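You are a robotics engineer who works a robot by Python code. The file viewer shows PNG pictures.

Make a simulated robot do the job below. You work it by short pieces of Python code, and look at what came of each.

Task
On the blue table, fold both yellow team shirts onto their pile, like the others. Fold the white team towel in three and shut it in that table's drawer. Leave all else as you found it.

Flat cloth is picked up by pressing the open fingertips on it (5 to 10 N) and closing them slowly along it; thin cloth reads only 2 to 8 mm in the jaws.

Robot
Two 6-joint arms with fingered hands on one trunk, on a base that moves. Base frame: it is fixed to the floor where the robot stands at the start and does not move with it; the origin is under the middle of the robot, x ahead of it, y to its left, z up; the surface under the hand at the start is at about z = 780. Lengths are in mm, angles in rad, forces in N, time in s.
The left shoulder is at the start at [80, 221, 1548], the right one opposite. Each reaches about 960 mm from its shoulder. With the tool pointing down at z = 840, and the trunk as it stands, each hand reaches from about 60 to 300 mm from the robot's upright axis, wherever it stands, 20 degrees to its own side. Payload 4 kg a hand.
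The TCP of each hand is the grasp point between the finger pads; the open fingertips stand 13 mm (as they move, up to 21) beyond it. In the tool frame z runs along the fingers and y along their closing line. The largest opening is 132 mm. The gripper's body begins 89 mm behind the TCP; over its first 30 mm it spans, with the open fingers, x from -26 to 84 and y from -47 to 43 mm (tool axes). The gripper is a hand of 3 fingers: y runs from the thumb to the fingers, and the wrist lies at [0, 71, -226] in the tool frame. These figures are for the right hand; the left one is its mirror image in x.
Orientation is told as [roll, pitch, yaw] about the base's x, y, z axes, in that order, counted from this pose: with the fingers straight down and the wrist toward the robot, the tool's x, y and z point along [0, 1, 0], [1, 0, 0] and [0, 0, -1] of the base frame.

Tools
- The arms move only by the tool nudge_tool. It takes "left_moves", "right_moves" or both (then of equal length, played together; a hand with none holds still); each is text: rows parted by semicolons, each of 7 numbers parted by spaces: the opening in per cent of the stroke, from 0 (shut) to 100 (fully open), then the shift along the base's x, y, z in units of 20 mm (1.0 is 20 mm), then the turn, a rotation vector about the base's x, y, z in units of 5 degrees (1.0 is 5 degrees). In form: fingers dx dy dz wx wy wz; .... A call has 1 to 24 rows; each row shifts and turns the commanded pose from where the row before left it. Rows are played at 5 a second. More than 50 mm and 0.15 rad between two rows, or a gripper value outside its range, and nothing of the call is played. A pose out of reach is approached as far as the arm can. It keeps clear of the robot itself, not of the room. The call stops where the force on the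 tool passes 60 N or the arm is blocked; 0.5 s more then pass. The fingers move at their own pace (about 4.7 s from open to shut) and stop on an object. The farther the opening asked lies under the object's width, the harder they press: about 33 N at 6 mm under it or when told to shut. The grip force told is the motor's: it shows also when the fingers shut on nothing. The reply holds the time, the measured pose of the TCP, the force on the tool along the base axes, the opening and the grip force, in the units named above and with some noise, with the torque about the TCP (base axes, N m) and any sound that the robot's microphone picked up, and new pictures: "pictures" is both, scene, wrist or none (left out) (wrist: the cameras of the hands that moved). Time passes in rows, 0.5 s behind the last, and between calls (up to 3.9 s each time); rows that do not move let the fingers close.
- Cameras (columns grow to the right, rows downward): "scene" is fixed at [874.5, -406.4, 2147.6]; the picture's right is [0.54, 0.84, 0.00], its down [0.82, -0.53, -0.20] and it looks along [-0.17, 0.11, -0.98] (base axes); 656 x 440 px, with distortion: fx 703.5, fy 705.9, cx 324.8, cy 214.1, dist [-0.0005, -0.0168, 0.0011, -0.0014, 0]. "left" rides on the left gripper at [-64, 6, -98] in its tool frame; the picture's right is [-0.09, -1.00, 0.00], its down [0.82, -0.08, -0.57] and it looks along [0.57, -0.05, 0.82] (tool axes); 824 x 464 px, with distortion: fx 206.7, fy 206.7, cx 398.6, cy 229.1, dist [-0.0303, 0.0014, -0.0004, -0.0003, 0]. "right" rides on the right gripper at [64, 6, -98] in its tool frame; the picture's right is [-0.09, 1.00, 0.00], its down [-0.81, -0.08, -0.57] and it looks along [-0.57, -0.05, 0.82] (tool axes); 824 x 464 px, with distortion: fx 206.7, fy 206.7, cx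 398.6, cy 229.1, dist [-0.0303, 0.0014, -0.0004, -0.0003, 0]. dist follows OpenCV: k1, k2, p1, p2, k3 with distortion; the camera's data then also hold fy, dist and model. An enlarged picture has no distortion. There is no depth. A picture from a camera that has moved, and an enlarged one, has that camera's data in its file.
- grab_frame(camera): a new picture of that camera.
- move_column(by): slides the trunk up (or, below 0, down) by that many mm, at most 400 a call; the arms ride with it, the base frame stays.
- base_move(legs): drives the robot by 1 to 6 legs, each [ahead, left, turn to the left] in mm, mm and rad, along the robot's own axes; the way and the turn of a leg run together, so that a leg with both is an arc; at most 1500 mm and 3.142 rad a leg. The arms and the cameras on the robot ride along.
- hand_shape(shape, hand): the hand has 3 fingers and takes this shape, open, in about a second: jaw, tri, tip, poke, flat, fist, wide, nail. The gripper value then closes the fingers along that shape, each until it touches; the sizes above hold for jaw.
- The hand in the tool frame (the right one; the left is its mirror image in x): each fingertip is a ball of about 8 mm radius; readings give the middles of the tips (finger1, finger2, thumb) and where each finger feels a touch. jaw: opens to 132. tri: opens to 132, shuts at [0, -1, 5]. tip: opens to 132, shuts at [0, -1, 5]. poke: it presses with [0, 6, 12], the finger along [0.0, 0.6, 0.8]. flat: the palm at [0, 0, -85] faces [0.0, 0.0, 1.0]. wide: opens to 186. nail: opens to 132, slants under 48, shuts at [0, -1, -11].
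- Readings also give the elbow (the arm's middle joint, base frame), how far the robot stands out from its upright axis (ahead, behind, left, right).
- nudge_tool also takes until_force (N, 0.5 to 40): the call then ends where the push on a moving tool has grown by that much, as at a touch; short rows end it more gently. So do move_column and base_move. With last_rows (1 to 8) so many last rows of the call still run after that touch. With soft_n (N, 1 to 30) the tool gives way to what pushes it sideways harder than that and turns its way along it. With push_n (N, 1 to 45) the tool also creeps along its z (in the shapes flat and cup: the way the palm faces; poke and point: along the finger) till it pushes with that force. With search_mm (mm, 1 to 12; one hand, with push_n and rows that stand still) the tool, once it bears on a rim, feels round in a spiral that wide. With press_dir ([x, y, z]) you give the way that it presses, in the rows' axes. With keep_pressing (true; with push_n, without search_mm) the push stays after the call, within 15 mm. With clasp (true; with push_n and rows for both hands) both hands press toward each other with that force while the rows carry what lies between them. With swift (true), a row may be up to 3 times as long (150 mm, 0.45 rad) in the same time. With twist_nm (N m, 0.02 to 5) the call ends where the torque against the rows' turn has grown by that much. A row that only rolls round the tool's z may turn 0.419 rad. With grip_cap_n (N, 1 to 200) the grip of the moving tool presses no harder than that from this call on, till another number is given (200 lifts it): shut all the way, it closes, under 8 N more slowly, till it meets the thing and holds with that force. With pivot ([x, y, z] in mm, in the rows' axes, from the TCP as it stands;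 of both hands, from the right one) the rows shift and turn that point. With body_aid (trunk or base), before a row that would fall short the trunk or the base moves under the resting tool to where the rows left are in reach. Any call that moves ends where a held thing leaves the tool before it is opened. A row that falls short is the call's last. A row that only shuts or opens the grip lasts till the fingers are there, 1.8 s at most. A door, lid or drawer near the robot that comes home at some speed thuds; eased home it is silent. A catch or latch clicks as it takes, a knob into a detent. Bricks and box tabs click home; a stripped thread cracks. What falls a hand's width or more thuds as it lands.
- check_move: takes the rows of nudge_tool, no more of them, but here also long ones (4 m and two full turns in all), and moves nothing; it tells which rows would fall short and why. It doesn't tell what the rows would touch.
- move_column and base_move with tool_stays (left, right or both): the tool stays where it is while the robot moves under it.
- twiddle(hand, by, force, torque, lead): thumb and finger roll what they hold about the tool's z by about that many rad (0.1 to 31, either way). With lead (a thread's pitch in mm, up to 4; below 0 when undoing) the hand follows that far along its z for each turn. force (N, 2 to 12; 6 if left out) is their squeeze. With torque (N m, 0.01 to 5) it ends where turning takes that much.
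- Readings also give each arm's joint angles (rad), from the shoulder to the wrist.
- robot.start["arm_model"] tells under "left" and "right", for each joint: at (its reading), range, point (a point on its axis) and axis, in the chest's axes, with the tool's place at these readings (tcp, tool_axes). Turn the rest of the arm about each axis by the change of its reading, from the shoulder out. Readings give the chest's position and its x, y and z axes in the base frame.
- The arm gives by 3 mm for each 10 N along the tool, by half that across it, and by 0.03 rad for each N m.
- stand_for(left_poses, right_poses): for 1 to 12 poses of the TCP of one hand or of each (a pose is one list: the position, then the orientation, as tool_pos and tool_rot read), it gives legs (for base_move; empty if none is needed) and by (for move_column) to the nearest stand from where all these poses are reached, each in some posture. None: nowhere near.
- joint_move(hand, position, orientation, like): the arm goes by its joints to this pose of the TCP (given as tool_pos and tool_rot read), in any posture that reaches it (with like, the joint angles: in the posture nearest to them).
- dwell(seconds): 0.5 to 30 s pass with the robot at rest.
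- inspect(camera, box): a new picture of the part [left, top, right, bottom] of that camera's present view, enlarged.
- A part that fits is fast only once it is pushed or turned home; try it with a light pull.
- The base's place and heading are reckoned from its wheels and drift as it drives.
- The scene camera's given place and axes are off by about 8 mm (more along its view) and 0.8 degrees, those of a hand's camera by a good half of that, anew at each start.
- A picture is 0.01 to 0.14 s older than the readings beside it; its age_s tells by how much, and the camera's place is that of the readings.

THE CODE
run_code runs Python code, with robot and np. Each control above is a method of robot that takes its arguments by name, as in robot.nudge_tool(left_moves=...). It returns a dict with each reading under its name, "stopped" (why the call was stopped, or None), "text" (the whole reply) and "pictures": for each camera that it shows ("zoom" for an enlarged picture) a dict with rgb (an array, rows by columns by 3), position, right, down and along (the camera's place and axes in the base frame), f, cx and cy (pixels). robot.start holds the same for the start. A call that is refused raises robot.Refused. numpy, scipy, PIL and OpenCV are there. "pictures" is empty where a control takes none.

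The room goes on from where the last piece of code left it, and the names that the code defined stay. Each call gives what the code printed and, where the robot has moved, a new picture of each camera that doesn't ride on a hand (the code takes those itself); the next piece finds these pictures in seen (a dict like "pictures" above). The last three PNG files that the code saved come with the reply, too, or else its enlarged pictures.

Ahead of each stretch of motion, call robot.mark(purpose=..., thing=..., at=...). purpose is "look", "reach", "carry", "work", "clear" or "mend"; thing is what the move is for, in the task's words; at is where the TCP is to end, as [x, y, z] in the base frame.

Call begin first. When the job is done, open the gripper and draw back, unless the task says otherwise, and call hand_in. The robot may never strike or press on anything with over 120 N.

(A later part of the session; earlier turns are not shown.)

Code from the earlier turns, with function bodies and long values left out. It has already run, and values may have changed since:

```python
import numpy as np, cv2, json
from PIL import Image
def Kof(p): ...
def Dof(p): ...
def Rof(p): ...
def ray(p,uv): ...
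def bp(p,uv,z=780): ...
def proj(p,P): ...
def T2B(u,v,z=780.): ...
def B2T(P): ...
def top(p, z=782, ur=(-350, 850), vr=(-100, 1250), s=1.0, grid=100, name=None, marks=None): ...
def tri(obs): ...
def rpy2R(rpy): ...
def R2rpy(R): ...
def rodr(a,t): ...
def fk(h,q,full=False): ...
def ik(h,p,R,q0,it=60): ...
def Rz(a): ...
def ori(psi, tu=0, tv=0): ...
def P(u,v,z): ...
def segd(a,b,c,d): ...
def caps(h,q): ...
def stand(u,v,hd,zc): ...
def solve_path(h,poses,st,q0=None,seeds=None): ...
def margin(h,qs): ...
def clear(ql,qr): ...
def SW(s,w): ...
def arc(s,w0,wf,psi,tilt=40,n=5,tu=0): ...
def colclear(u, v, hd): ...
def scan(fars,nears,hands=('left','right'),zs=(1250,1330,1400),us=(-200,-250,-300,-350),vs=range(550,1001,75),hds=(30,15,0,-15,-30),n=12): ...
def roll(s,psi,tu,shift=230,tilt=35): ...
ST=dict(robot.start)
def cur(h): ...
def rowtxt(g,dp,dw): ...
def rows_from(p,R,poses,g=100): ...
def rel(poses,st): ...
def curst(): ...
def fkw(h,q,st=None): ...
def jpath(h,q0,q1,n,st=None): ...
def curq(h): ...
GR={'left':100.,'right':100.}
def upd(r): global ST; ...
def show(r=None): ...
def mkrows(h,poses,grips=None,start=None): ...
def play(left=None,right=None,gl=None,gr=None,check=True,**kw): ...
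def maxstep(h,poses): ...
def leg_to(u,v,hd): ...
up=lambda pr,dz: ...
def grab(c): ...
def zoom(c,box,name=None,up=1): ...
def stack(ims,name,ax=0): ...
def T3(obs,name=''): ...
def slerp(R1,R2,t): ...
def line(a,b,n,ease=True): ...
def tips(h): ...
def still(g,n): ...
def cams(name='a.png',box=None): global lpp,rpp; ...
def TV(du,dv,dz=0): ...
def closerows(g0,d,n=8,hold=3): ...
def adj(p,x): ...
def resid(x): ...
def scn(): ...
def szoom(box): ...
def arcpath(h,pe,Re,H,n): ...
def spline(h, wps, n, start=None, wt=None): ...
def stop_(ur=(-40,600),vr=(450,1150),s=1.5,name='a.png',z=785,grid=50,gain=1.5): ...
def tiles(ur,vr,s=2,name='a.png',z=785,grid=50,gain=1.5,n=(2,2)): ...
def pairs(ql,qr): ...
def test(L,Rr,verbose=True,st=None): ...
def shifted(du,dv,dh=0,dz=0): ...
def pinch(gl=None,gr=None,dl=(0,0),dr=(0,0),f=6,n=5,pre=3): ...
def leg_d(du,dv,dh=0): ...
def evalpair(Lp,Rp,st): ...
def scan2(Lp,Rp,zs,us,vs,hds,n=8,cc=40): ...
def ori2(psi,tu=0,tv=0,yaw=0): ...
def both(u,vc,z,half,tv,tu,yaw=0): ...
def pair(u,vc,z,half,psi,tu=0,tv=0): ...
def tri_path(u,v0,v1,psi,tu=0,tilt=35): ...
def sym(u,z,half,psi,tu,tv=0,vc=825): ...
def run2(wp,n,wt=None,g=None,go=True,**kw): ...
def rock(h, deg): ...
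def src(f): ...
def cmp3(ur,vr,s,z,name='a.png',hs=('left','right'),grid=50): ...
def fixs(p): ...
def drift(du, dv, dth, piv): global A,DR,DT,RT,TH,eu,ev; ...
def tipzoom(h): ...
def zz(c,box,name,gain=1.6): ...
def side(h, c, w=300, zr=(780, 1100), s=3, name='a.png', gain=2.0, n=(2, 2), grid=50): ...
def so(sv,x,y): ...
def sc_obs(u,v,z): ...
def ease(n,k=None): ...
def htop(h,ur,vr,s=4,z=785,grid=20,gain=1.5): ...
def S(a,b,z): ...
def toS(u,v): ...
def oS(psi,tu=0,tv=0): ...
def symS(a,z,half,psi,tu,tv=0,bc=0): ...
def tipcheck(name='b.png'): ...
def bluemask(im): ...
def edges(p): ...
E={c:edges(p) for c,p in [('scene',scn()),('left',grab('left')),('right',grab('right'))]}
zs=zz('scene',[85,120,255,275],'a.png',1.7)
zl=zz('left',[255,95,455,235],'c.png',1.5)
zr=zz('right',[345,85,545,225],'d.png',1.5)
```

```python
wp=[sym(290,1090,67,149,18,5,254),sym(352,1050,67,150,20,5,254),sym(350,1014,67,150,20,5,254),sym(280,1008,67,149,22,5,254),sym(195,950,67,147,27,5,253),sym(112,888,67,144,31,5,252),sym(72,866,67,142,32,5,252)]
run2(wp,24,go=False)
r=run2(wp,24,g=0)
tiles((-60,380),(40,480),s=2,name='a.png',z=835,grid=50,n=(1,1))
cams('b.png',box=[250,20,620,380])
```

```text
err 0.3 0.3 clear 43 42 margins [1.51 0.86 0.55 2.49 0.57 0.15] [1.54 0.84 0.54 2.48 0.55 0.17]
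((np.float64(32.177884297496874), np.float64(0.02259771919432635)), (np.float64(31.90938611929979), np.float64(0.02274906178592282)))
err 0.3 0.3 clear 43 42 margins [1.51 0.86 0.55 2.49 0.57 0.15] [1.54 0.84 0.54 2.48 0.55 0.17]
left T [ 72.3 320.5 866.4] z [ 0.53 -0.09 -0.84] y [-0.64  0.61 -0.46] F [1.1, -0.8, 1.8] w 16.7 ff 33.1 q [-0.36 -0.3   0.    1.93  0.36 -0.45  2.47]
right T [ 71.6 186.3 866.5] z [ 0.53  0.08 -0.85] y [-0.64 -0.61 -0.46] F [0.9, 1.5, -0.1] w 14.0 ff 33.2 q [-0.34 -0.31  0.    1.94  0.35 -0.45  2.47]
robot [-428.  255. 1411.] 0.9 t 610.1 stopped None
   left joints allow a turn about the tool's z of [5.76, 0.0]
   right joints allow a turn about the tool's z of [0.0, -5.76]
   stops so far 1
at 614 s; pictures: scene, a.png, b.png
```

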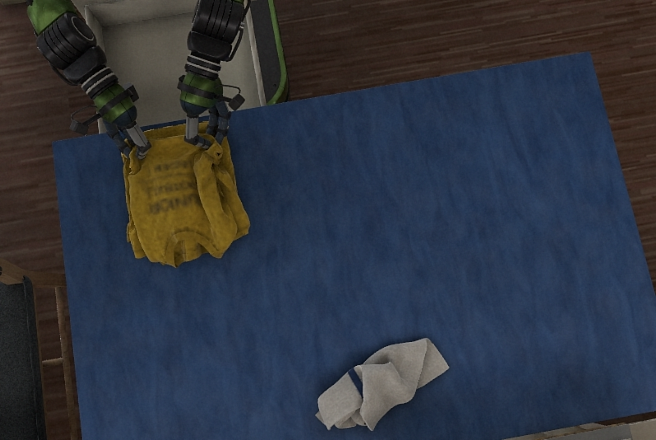

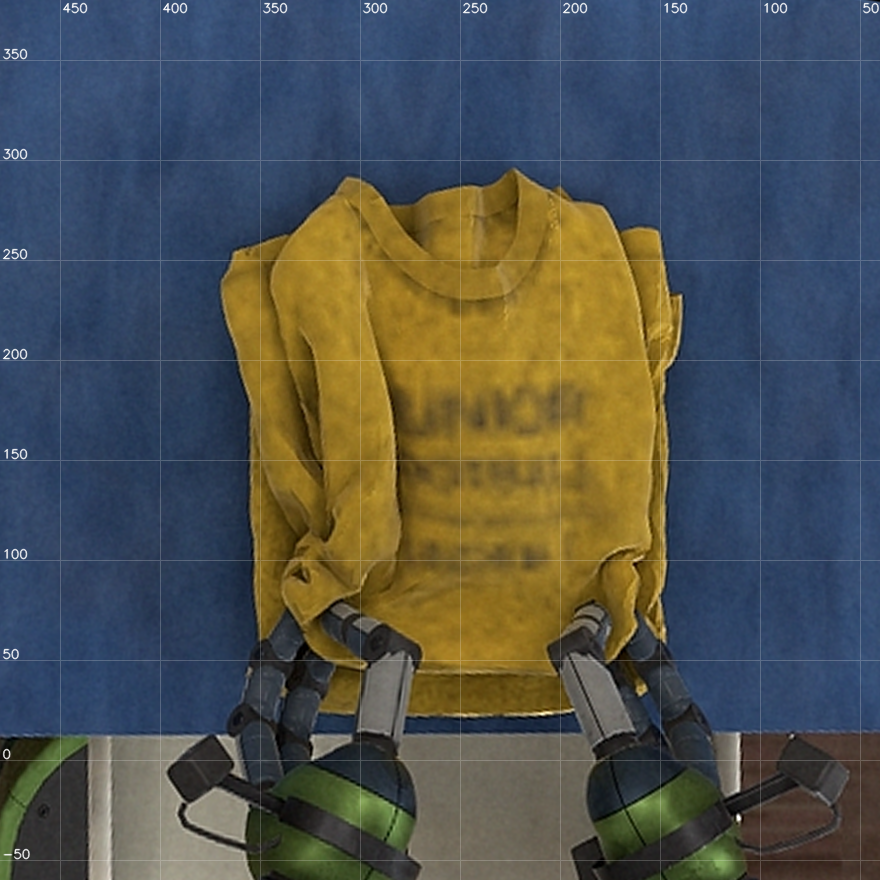

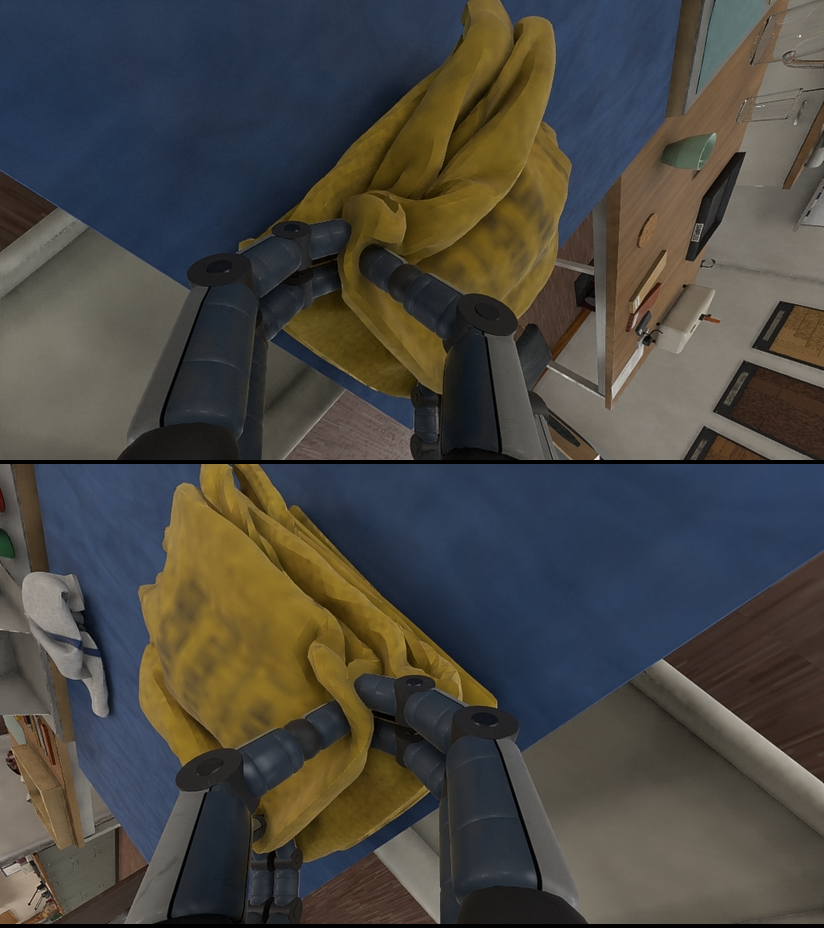

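```python
r=run2([((P(55,324,861),ori2(142,33,-5)),(P(54,181,861),ori2(-142,33,5)))],4,g=0)
tiles((-60,380),(40,480),s=2,name='a.png',z=835,grid=50,n=(1,1))
zz('left',[300,0,620,260],'b.png',1.7); zz('right',[250,0,520,260],'c.png',1.7)
```

```text
err 0.1 0.2 clear 45 42 margins [1.5  0.82 0.63 2.48 1.57 0.54] [1.53 0.79 0.62 2.45 1.56 0.56]
left T [ 54.7 323.1 861.5] z [ 0.54 -0.09 -0.84] y [-0.63  0.61 -0.47] F [0.3, -3.9, 1.9] w 16.7 ff 33.1 q [-0.37 -0.35  0.    1.95  0.38 -0.4   2.44]
right T [ 54.5 180.9 860.8] z [ 0.54  0.09 -0.83] y [-0.63 -0.61 -0.48] F [2.6, 4.4, 0.4] w 13.9 ff 32.9 q [-0.34 -0.37  0.    1.96  0.4  -0.39  2.42]
robot [-428.  255. 1411.] 0.9 t 620.5 stopped None
   left joints allow a turn about the tool's z of [5.76, 0.0]
   right joints allow a turn about the tool's z of [0.0, -5.76]
   stops so far 1
at 623 s; pictures: scene, a.png, b.png, c.png
```

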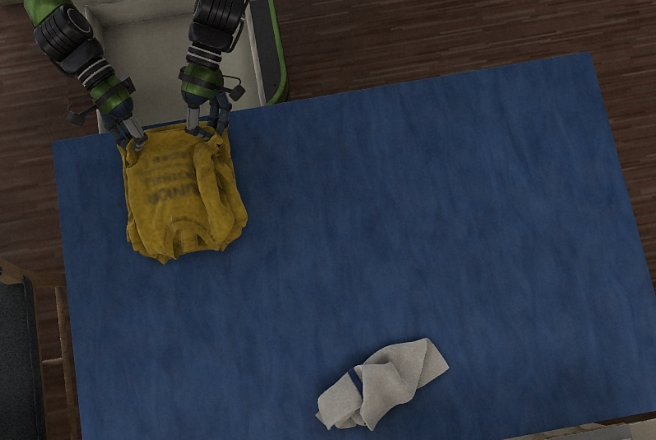

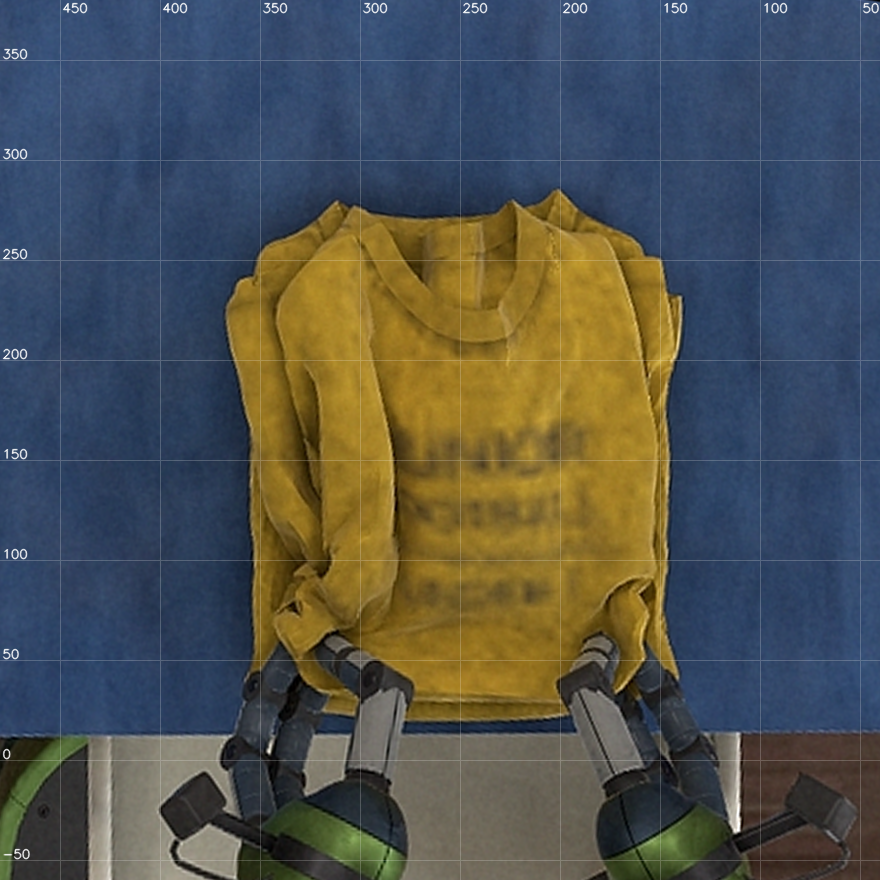

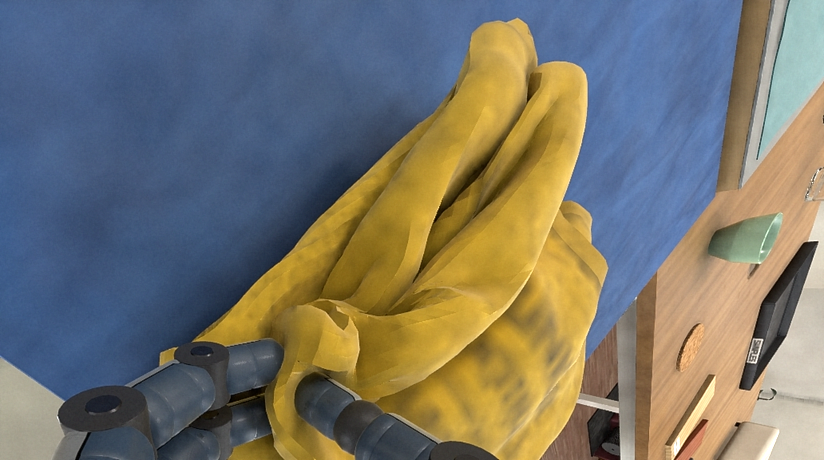

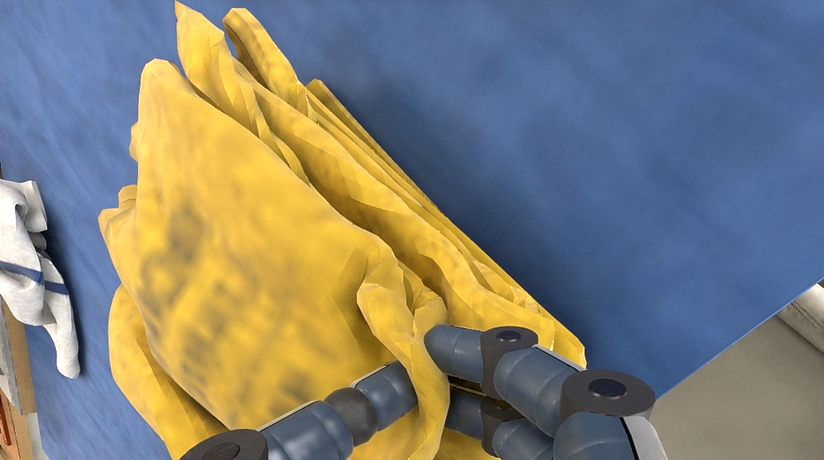

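```python
a=(P(52,326,862),ori2(142,32,-5))
wl=[(P(26,331,872),ori2(142,32,-5)),(P(15,350,915),ori2(138,28,-5)),(P(110,360,950),ori2(120,16,-6)),(P(185,335,935),ori2(98,6,-8))]
L=line(cur('left'),a,3)+spline('left',wl,13,start=a,wt=[3,3,4,4])
e=test(L,None); print(maxstep('left',L))
if max(e[:2])<2 and e[2]>3:
    robot.mark(purpose='mend',thing='folded yellow team shirt 2: smooth the pleat',at=list(map(float,P(185,330,865))))
    r=play(L,None,[14,26,26]+[26]*13,None); show()
    tiles((-60,380),(40,480),s=2,name='a.png',z=835,grid=50,n=(1,1))
    zl=zz('left',[260,70,600,340],'b.png',1.7); zr=zz('right',[250,0,520,260],'c.png',1.7)
```

```text
err 0.3 0 clear 52 40 margins [1.48 0.72 0.36 2.06 0.43 0.51] [1.53 0.78 0.61 2.46 1.62 0.59]
(np.float64(44.06577242239661), np.float64(0.12453915301385844))
left T [184.6 335.8 934.7] z [ 0.1  -0.14 -0.99] y [-0.12  0.98 -0.15] F [0.1, 0.6, -0.2] w 34.4 ff 0.1 q [-0.09  0.36  0.    1.54  0.81 -1.59  1.89]
right T [ 54.2 180.6 860.6] z [ 0.54  0.09 -0.83] y [-0.63 -0.61 -0.48] F [0.2, 0.1, 0.2] w 13.9 ff 33.0 q [-0.34 -0.37  0.    1.96  0.4  -0.39  2.42]
robot [-428.  255. 1411.] 0.9 t 628.2 stopped None
at 628 s; pictures: scene, a.png, b.png, c.png
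```

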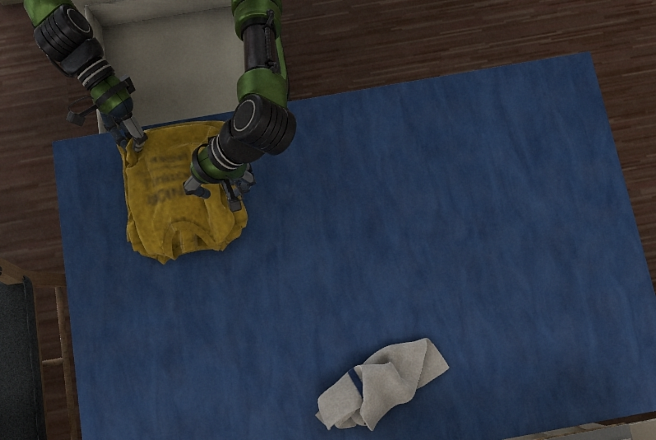

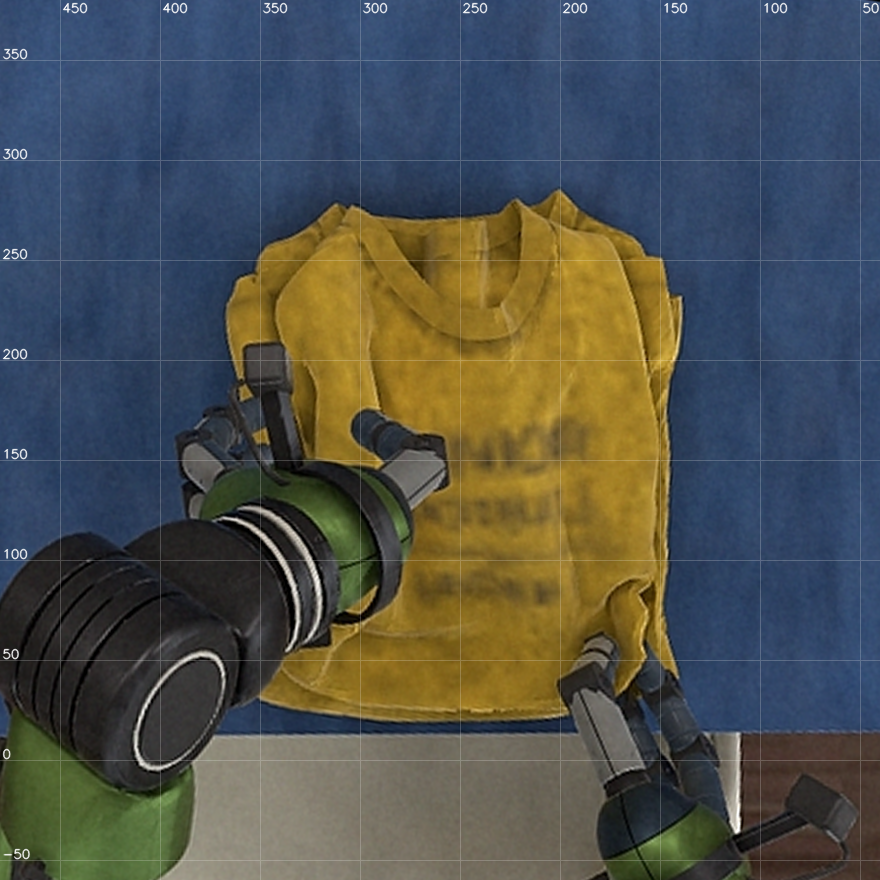

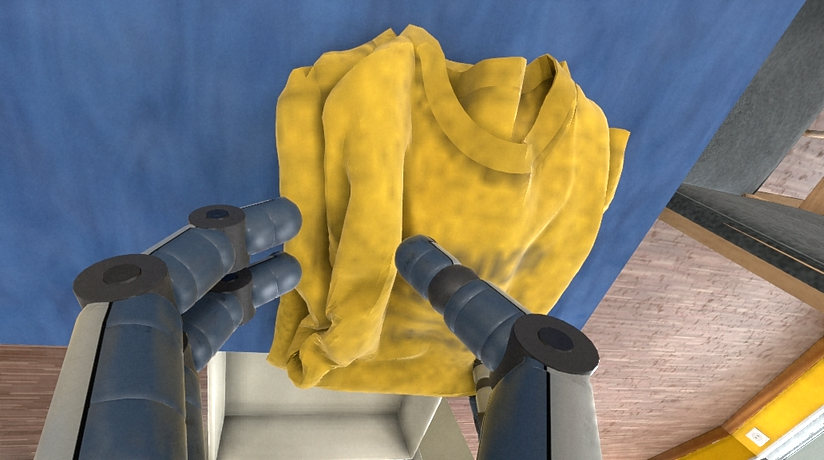

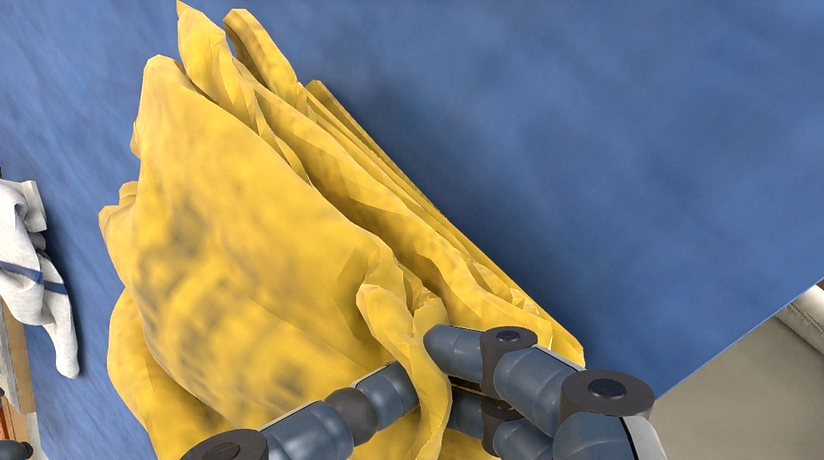

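```python
def stereo(p1,p2,ur,vr,zs,s=1.5,win=17):
    def prep(p,z):
        g=top(p,z=z,ur=ur,vr=vr,s=s,grid=0).astype(np.float32); g=np.log(g.mean(2)+8); g=cv2.GaussianBlur(g,(0,0),1.0)
        return g-cv2.GaussianBlur(g,(0,0),7)
    sc_=[]
    for z in zs:
        a,b=prep(p1,z),prep(p2,z); f=lambda x:cv2.GaussianBlur(x,(0,0),win/2)
        sc_.append(f(a*b)/np.sqrt(f(a*a)*f(b*b)+1e-9))
    sc_=np.array(sc_); return np.array(zs)[sc_.argmax(0)],sc_.max(0)
def showH(H,Q,ur,vr,s,step=15,qmin=.45):
    print('     '+' '.join('%4d'%v for v in range(vr[1]-5,vr[0],-step)))
    for u in range(ur[1]-5,ur[0],-step):
        print('%4d '%u+' '.join(('%4d'%H[int((ur[1]-u)*s),int((vr[1]-v)*s)] if Q[int((ur[1]-u)*s),int((vr[1]-v)*s)]>qmin else '   .') for v in range(vr[1]-5,vr[0],-step)))
zs=szoom([110,115,260,275]); zl=zoom('left',[360,70,530,310])
ur,vr=(40,290),(140,380)
H,Q=stereo(zs,zl,ur,vr,np.arange(790,900,2)); showH(H,Q,ur,vr,1.5)
zl=zoom('left',[260,70,600,340]); sp=scn()
T3([sc_obs(262,303,835),(zl,(411,45))],'ridge far end')
T3([sc_obs(212,226,835),(zl,(527,172))],'collar')
T3([sc_obs(222,342,835),(zl,(324,112))],'ridge outer')
T3([sc_obs(277,304,835),(zl,(410,25))],'neck tip')
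T3([sc_obs(241,360,835),(zl,(293,69))],'hem corner')
```

```text
375  360  345  330  315  300  285  270  255  240  225  210  195  180  165  150
 285    .    .    .  852  834    .  876  886  896    .    .    .  882  802  826  864
 270    .    .  864  856    .    .    .  884  794  828    .    .    .  808  810  812
 255    .    .  798  796    .  826  826  794    .  834  836  836  826    .  890  816
 240  838  826    .  844  836  826  826  830  838  840  838  846  844  856  856  834
 225  860  836    .  844  838  834  828  832  844  844    .  850    .    .  860    .
 210  876    .    .    .  844  844  842  834  842  832    .    .  858    .  862    .
 195    .    .    .    .  814  848  848    .    .  828    .  866  866  810  862    .
 180    .    .    .    .  840  804    .    .    .    .    .  868    .    .  862  856
 165    .    .    .    .  840    .    .    .    .    .  874  868    .    .  856  856
 150    .    .    .    .    .    .    .    .    .    .    .    .    .    .  862  856
 135    .    .    .    .    .    .    .    .    .    .    .    .    .    .  862  854
 120    .    .    .    .    .    .    .  842    .    .    .    .    .    .    .  854
 105    .    .  838    .  794  790    .    .    .    .    .  884    .    .    .    .
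  90  872    .  834  830    .    .    .  826  866    .    .    .    .  838    .    .
  75    .    .    .  818    .    .  870  868  866  826    .    .  800  838  838    .
  60    .    .    .    .    .    .  870  868  864  814    .    .  870    .  846  828
  45    .    .  884  882  814  884  882  882  864  882  882    .    .    .    .  808
ridge far end [261.  302.9 826.4] [1. 1.]
collar [216.7 230.8 861.9] [1.3 1.3]
ridge outer [220.6 342.8 827.8] [1.4 1.4]
neck tip [272.5 301.  806.3] [0.5 0.5]
hem corner [238.3 361.3 825.5] [2.2 2.2]
at 628 s; pictures: 1032_zoom.png, 1033_zoom.png, 1034_zoom.png
```

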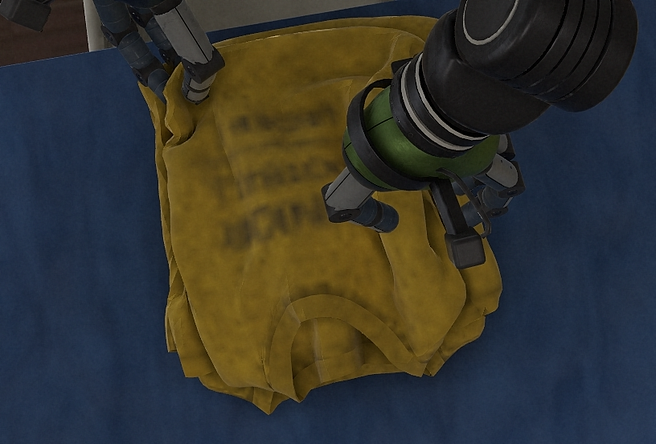

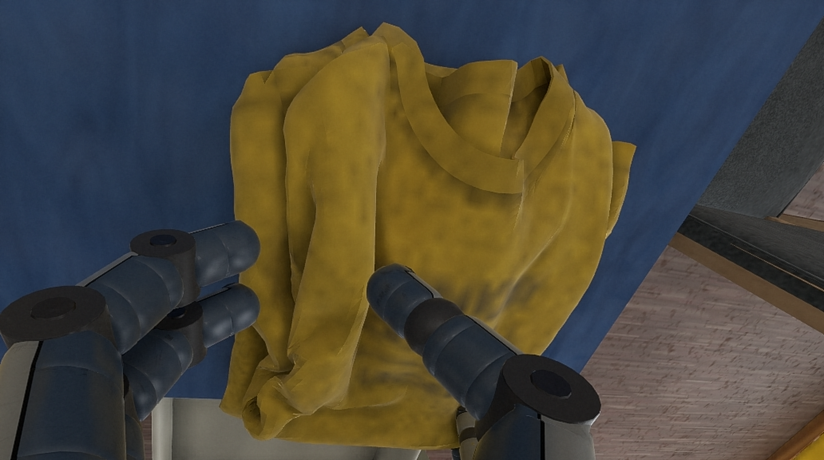

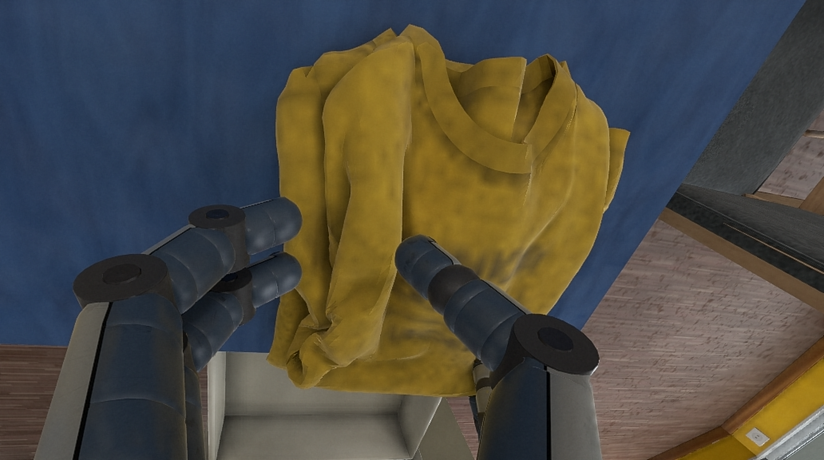

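```python
Rg=ori2(96,10,20)
def byth(u,v,z,R=Rg,gap=36): return (P(u,v,z)-R@np.array([0,-gap,3.]),R)
wl=[byth(160,268,885),byth(160,268,855)]
L=spline('left',wl,7); e=test(L+line(L[-1],byth(160,335,848),5),None); print(maxstep('left',L))
if max(e[:2])<2 and e[2]>3:
    r=play(L,None,42,None); print(tips('left'),ST['left_force'])
    zz('left',[300,70,620,340],'b.png',1.7); zz('right',[220,0,490,260],'c.png',1.7)
```

```text
err 0.3 0 clear 62 42 margins [1.47 1.4  0.95 2.12 0.43 0.96] [1.53 0.78 0.61 2.46 1.62 0.59]
(np.float64(20.952954640993084), np.float64(0.1082117136994712))
[[159.55 336.19 878.43]
 [136.93 333.12 873.72]
 [160.03 268.16 854.47]] [-0.8, 0.9, 2.6]
at 632 s; pictures: scene, b.png, c.png
```

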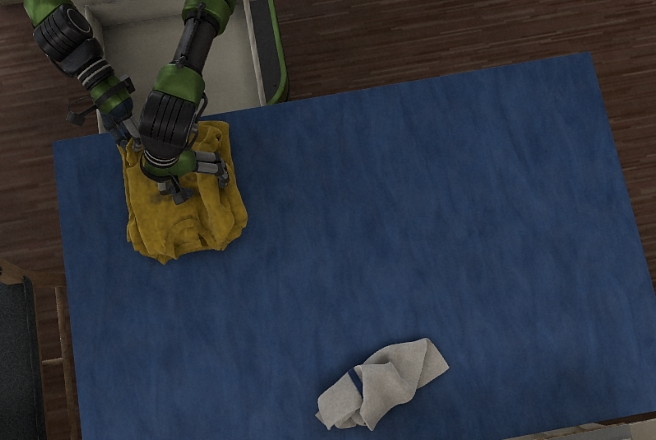

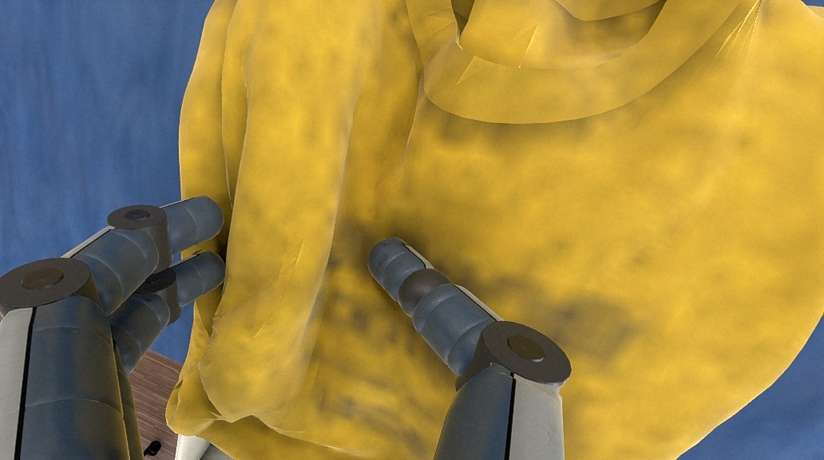

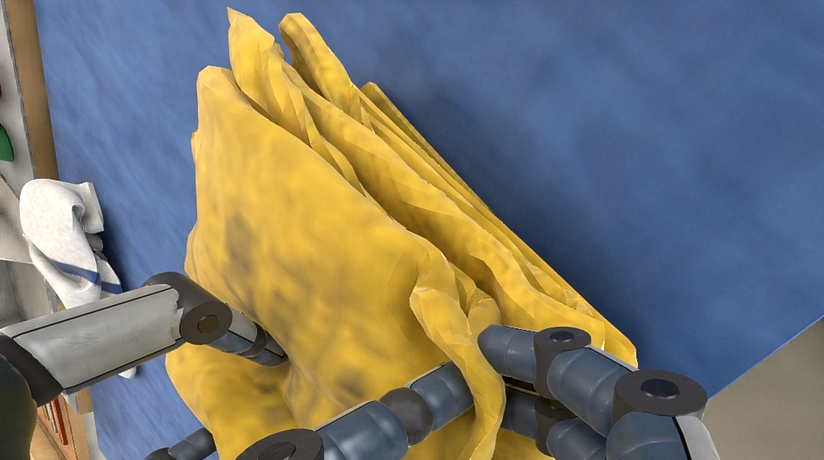

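```python
wl=[byth(160,280,861),byth(160,300,863),byth(160,318,862)]
L=spline('left',wl,8)
r=play(L,None,42,None); print(tips('left'),ST['left_force'])
zz('left',[300,70,620,340],'b.png',1.7)
tiles((-20,330),(80,440),s=2.4,name='a.png',z=845,grid=50,n=(1,1))
```

```text
[[160.24 385.96 884.23]
 [137.56 382.95 879.72]
 [160.6  316.22 860.1 ]] [-1.7, 0.0, 0.8]
at 641 s; pictures: scene, b.png, a.png
```

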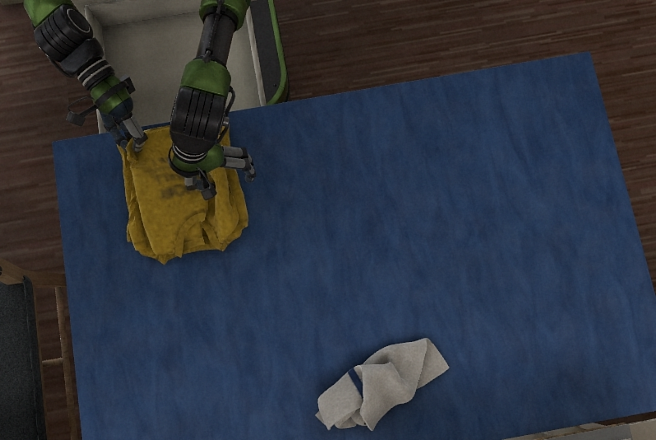

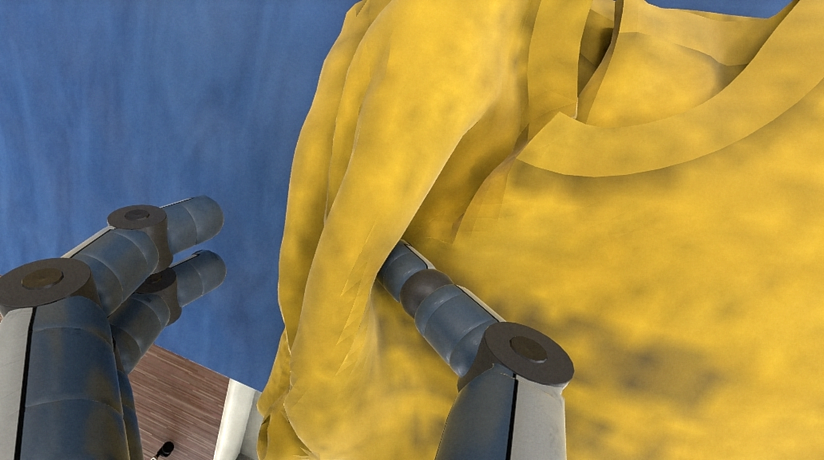

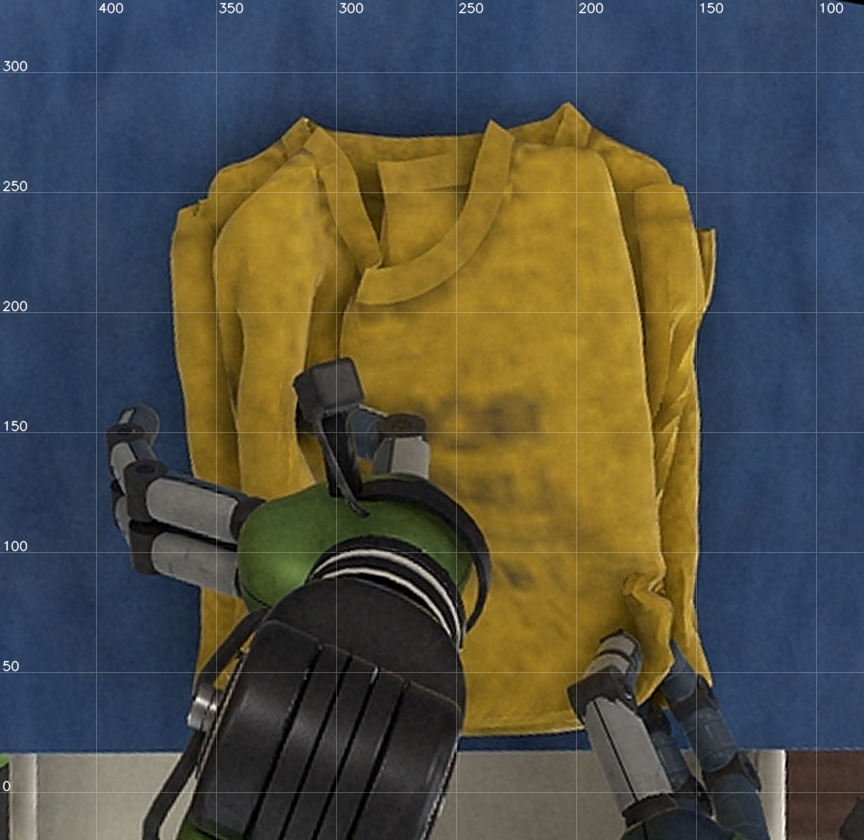

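```python
Rg2=ori2(96,8,4)
L=[]
n=7
for i in range(1,n+1):
    t=i/n; R=slerp(Rg,Rg2,min(1,t*1.6)); gap=36-(36-11)*t
    L.append(byth(160,316+2*t,861,R,gap))
L+=[L[-1]]*3
e=test(L,None)
r=play(L,None,list(np.linspace(42,0,n+1)[1:])+[0]*3,None); show(); print(tips('left'))
zz('left',[280,70,600,340],'b.png',1.7); zr=zz('right',[220,0,490,260],'c.png',1.7)
tiles((-20,330),(80,440),s=2.4,name='a.png',z=850,grid=50,n=(1,1))
```

```text
err 0.2 0 clear 97 42 margins [1.59 1.41 1.02 2.28 0.53 1.08] [1.53 0.78 0.61 2.46 1.62 0.59]
left T [157.8 330.1 864.3] z [ 0.14  0.07 -0.99] y [-0.12  0.99  0.06] F [0.2, 0.8, 0.6] w 13.7 ff 32.6 q [-0.21  0.26  0.    1.53  0.57 -1.45  1.85]
right T [ 54.2 180.6 860.5] z [ 0.54  0.09 -0.83] y [-0.63 -0.61 -0.48] F [0.4, 0.5, 0.1] w 13.9 ff 32.9 q [-0.34 -0.37  0.    1.96  0.4  -0.39  2.42]
robot [-428.  255. 1411.] 0.9 t 645.5 stopped None
[[168.74 341.39 863.76]
 [145.54 338.32 859.96]
 [158.98 320.74 862.95]]
at 648 s; pictures: scene, b.png, c.png, a.png
```

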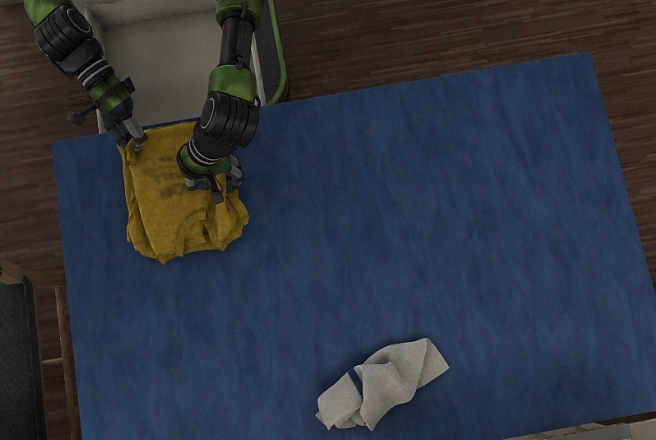

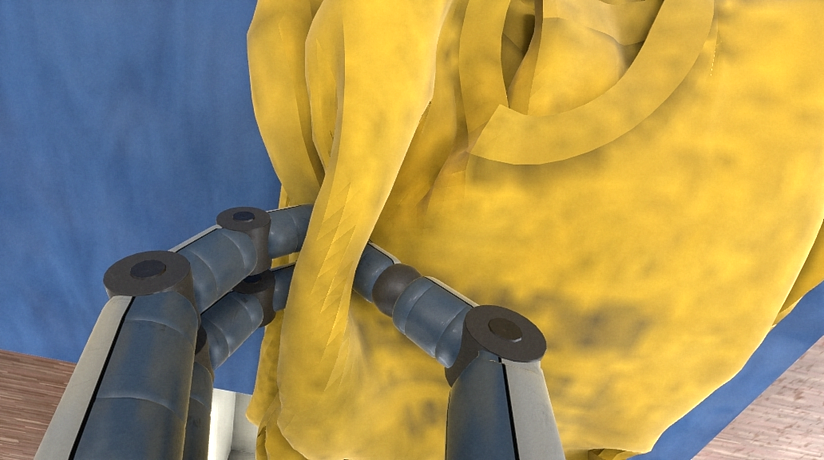

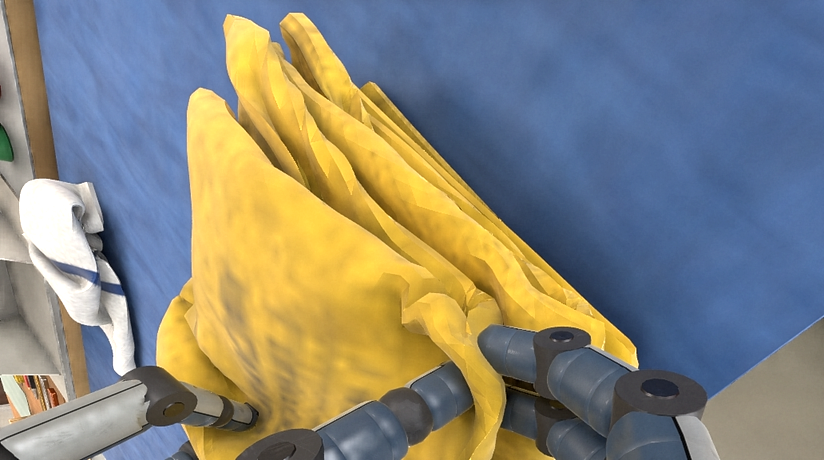

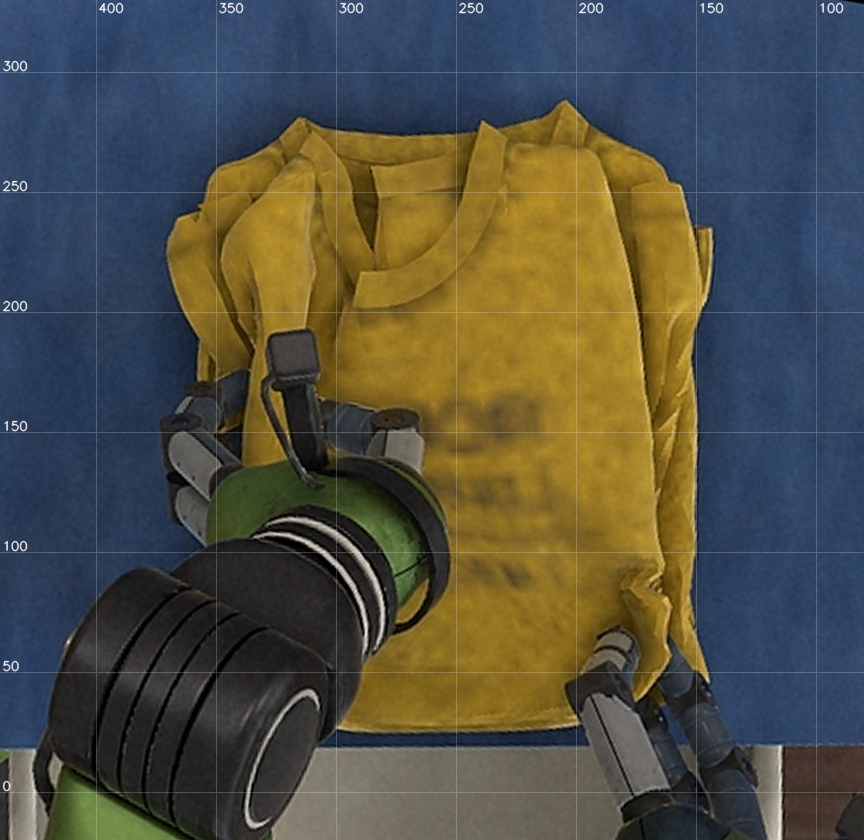

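```python
b=(P(51,178,862),ori2(-142,32,5))
wr=[(P(25,173,872),ori2(-142,32,5)),(P(14,152,915),ori2(-138,28,5)),(P(115,140,950),ori2(-120,16,8)),(P(195,160,925),ori2(-96,8,14))]
Rr=line(cur('right'),b,3)+spline('right',wr,14,start=b,wt=[3,3,4,4])
e=test(None,Rr); print(maxstep('right',Rr))
if max(e[:2])<2 and e[2]>3:
    r=play(None,Rr,None,[14,26,26]+[26]*14); show()
    tiles((-20,330),(80,440),s=2.4,name='a.png',z=850,grid=50,n=(1,1))
    zr=zz('right',[230,70,570,340],'c.png',1.7); zl=zz('left',[400,40,720,340],'b.png',1.7)
```

```text
err 0 0.2 clear 91 36 margins [1.66 1.41 1.04 2.3  0.55 1.15] [1.53 0.69 0.35 1.93 0.44 0.55]
(np.float64(40.54325285049225), np.float64(0.127441743492735))
left T [158.4 330.1 864.4] z [ 0.14  0.08 -0.99] y [-0.12  0.99  0.06] F [-0.2, 1.2, 0.4] w 13.7 ff 33.0 q [-0.21  0.26  0.    1.53  0.56 -1.46  1.85]
right T [194.4 159.9 925.2] z [ 0.13  0.24 -0.96] y [-0.08 -0.96 -0.25] F [-0.3, 0.2, -0.6] w 36.2 ff 0.0 q [ 0.    0.34  0.    1.51  0.93 -1.58  1.77]
robot [-428.  255. 1410.] 0.9 t 654.3 stopped None
at 655 s; pictures: scene, a.png, c.png, b.png
```

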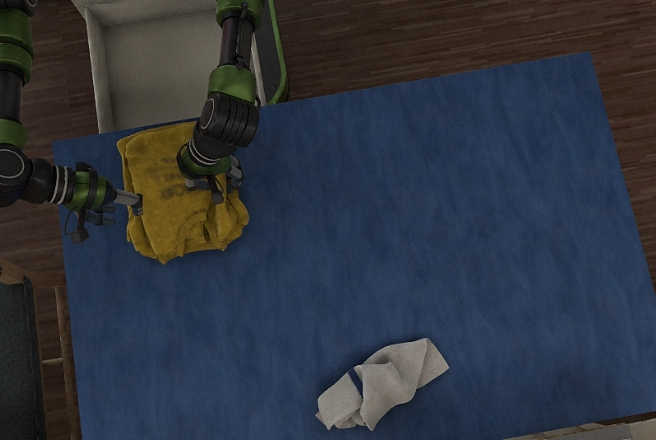

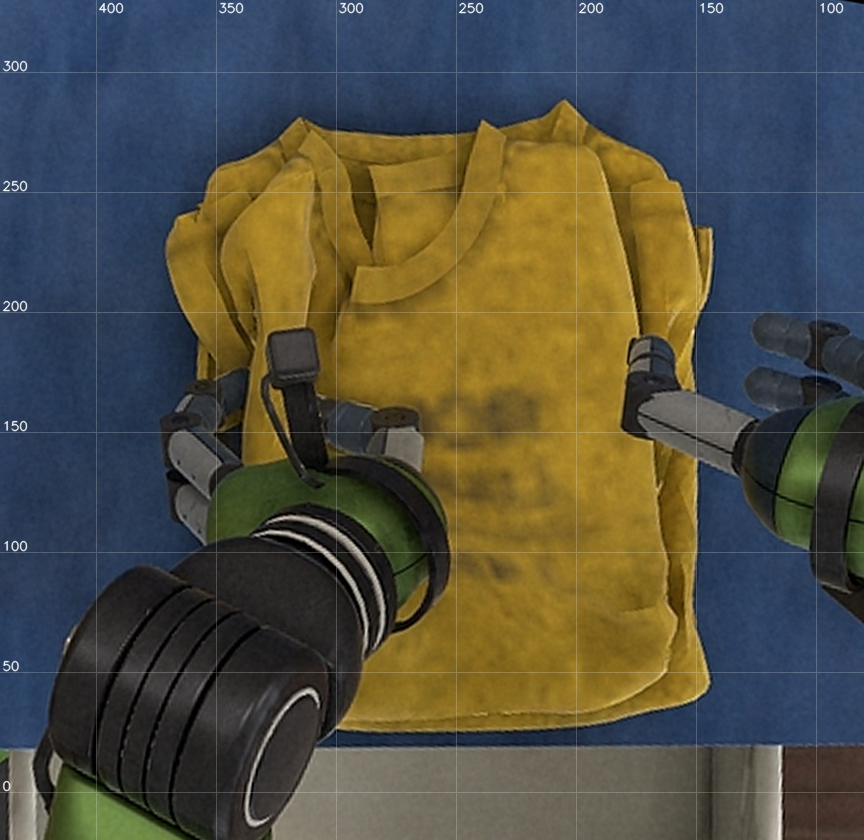

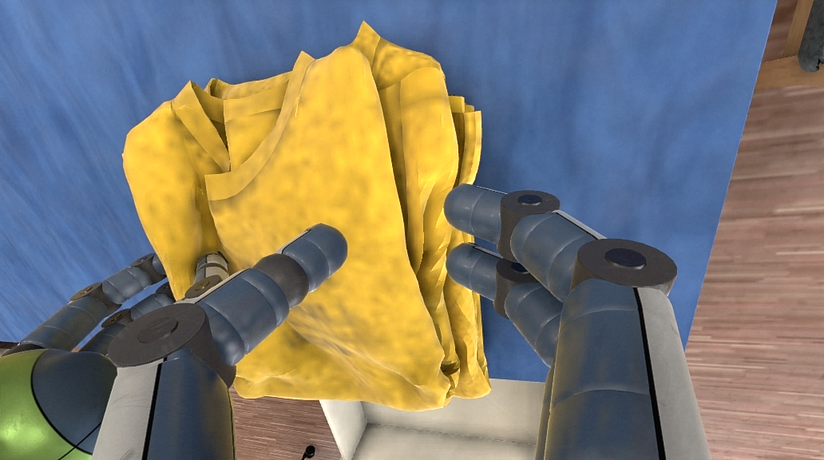

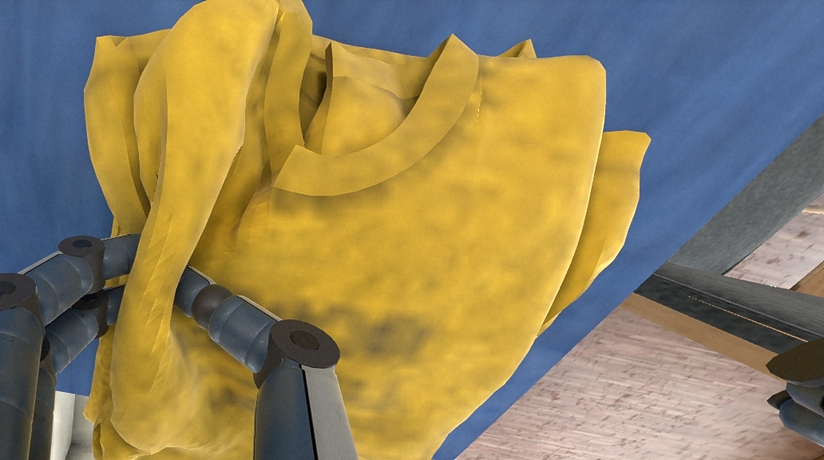

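```python
sp=scn()
T3([(zr,(362,52)),(zl,(600,60)),sc_obs(268,192,850)],'shoulder corner R')
T3([(zr,(438,68)),(zl,(648,133)),sc_obs(254,158,850)],'hem corner R')
T3([(zr,(206,176)),(zl,(298,145)),sc_obs(219,290,850)],'collar kink')
T3([(zr,(303,52)),(zl,(453,35)),sc_obs(279,239,850)],'neck tip R')
ur,vr=(90,280),(140,310)
H,Q=stereo(zoom('right',[300,70,460,300]),zoom('left',[470,40,700,330]),ur,vr,np.arange(820,900,2)); showH(H,Q,ur,vr,1.5)
# edge of the top half: intersect its outline in the right picture with the outline in the left picture
eL=np.array([(605,90),(600,140),(590,190),(575,245),(555,300),(530,350),(500,385)])
for q in [(378,90),(388,130),(397,180),(405,230)]:
    best=min(((tri([(zr,q),(zl,eL[i]+(eL[i+1]-eL[i])*t)])) for i in range(len(eL)-1) for t in np.linspace(0,1,20)),key=lambda x:x[1].sum())
    print(q,B2T(best[0]).round(1),best[1])
```

```text
shoulder corner R [266.5 192.9 836.9] [2.3 2.3 3.6]
hem corner R [252.1 156.8 835.4] [2.5 1.7 2.3]
collar kink [220.7 294.5 862.4] [3.  4.2 2.9]
neck tip R [273.5 235.6 817.8] [3.5 3.5 2.2]
      305  290  275  260  245  230  215  200  185  170  155
 275  820  820  832  846  860  876  880    .    .  858  854
 260  820  820  832  846  860  872  882  880    .  822  820
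 245    .    .    .    .    .    .    .    .    .  822    .
 230    .    .    .    .    .    .    .    .    .    .  862
 215    .    .  890  890    .    .    .    .    .    .    .
 200    .    .  834    .    .    .    .    .  822    .    .
 185  862    .    .    .    .    .    .    .  830    .    .
 170    .    .    .  824  868  842    .    .  870  870    .
 155  852    .    .    .    .    .    .    .  870  870    .
 140    .    .  866    .    .    .  874    .  836    .    .
 125  890    .    .    .    .    .  862    .  822  862  852
 110    .    .    .    .    .    .    .    .    .    .  852
  95    .  858  856  828    .    .    .    .    .  828  850
(378, 90) [249.9 188.5 842.7] [0.2 0.2]
(388, 130) [231.1 184.4 850.1] [0.1 0.1]
(397, 180) [207.9 181.5 858.5] [0. 0.]
(405, 230) [183.5 179.5 865.9] [0. 0.]
at 655 s; pictures: 1059_zoom.png, 1060_zoom.png
```

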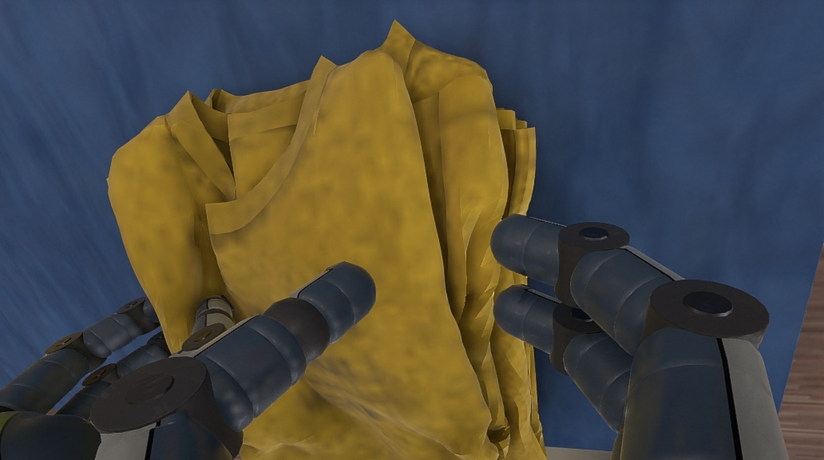

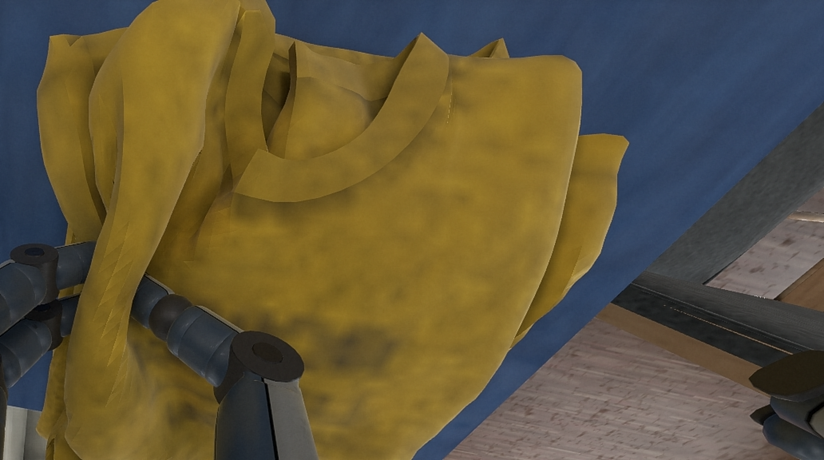

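```python
Rg=ori2(-94,0,33)
g0=(P(196,181,868),Rg)
Rr=spline('right',[(P(196,170,890),Rg),g0],6); e=test(None,Rr)
if max(e[:2])<2 and e[2]>3:
    r=play(None,Rr,None,25); print(tips('right'),ST['right_force'])
    zz('right',[260,90,540,310],'b.png',1.7)
    r=upd(robot.nudge_tool(right_moves=closerows(25,TV(0,11,-7),6,3))); GR['right']=0; show()
    zz('right',[260,90,540,310],'c.png',1.7)
```

```text
err 0 0.0 clear 94 90 margins [1.66 1.41 1.03 2.3  0.55 1.15] [1.77 1.51 0.98 1.59 0.41 1.25]
[[206.94 162.04 850.16]
 [182.74 164.23 851.21]
 [196.95 203.94 878.22]] [0.0, -0.1, -1.6]
left T [158.4 330.  864.4] z [ 0.14  0.08 -0.99] y [-0.12  0.99  0.06] F [0.2, 1.4, 0.4] w 13.7 ff 33.0 q [-0.21  0.26  0.    1.53  0.56 -1.46  1.85]
right T [196.  191.9 860.5] z [-0.    0.54 -0.84] y [-0.06 -0.84 -0.54] F [0.3, -0.6, -0.6] w 10.4 ff 33.1 q [ 0.06  0.45  0.    1.01  1.27 -1.54  1.5 ]
robot [-428.  255. 1410.] 0.9 t 660.1 stopped None
at 660 s; pictures: scene, b.png, c.png
```

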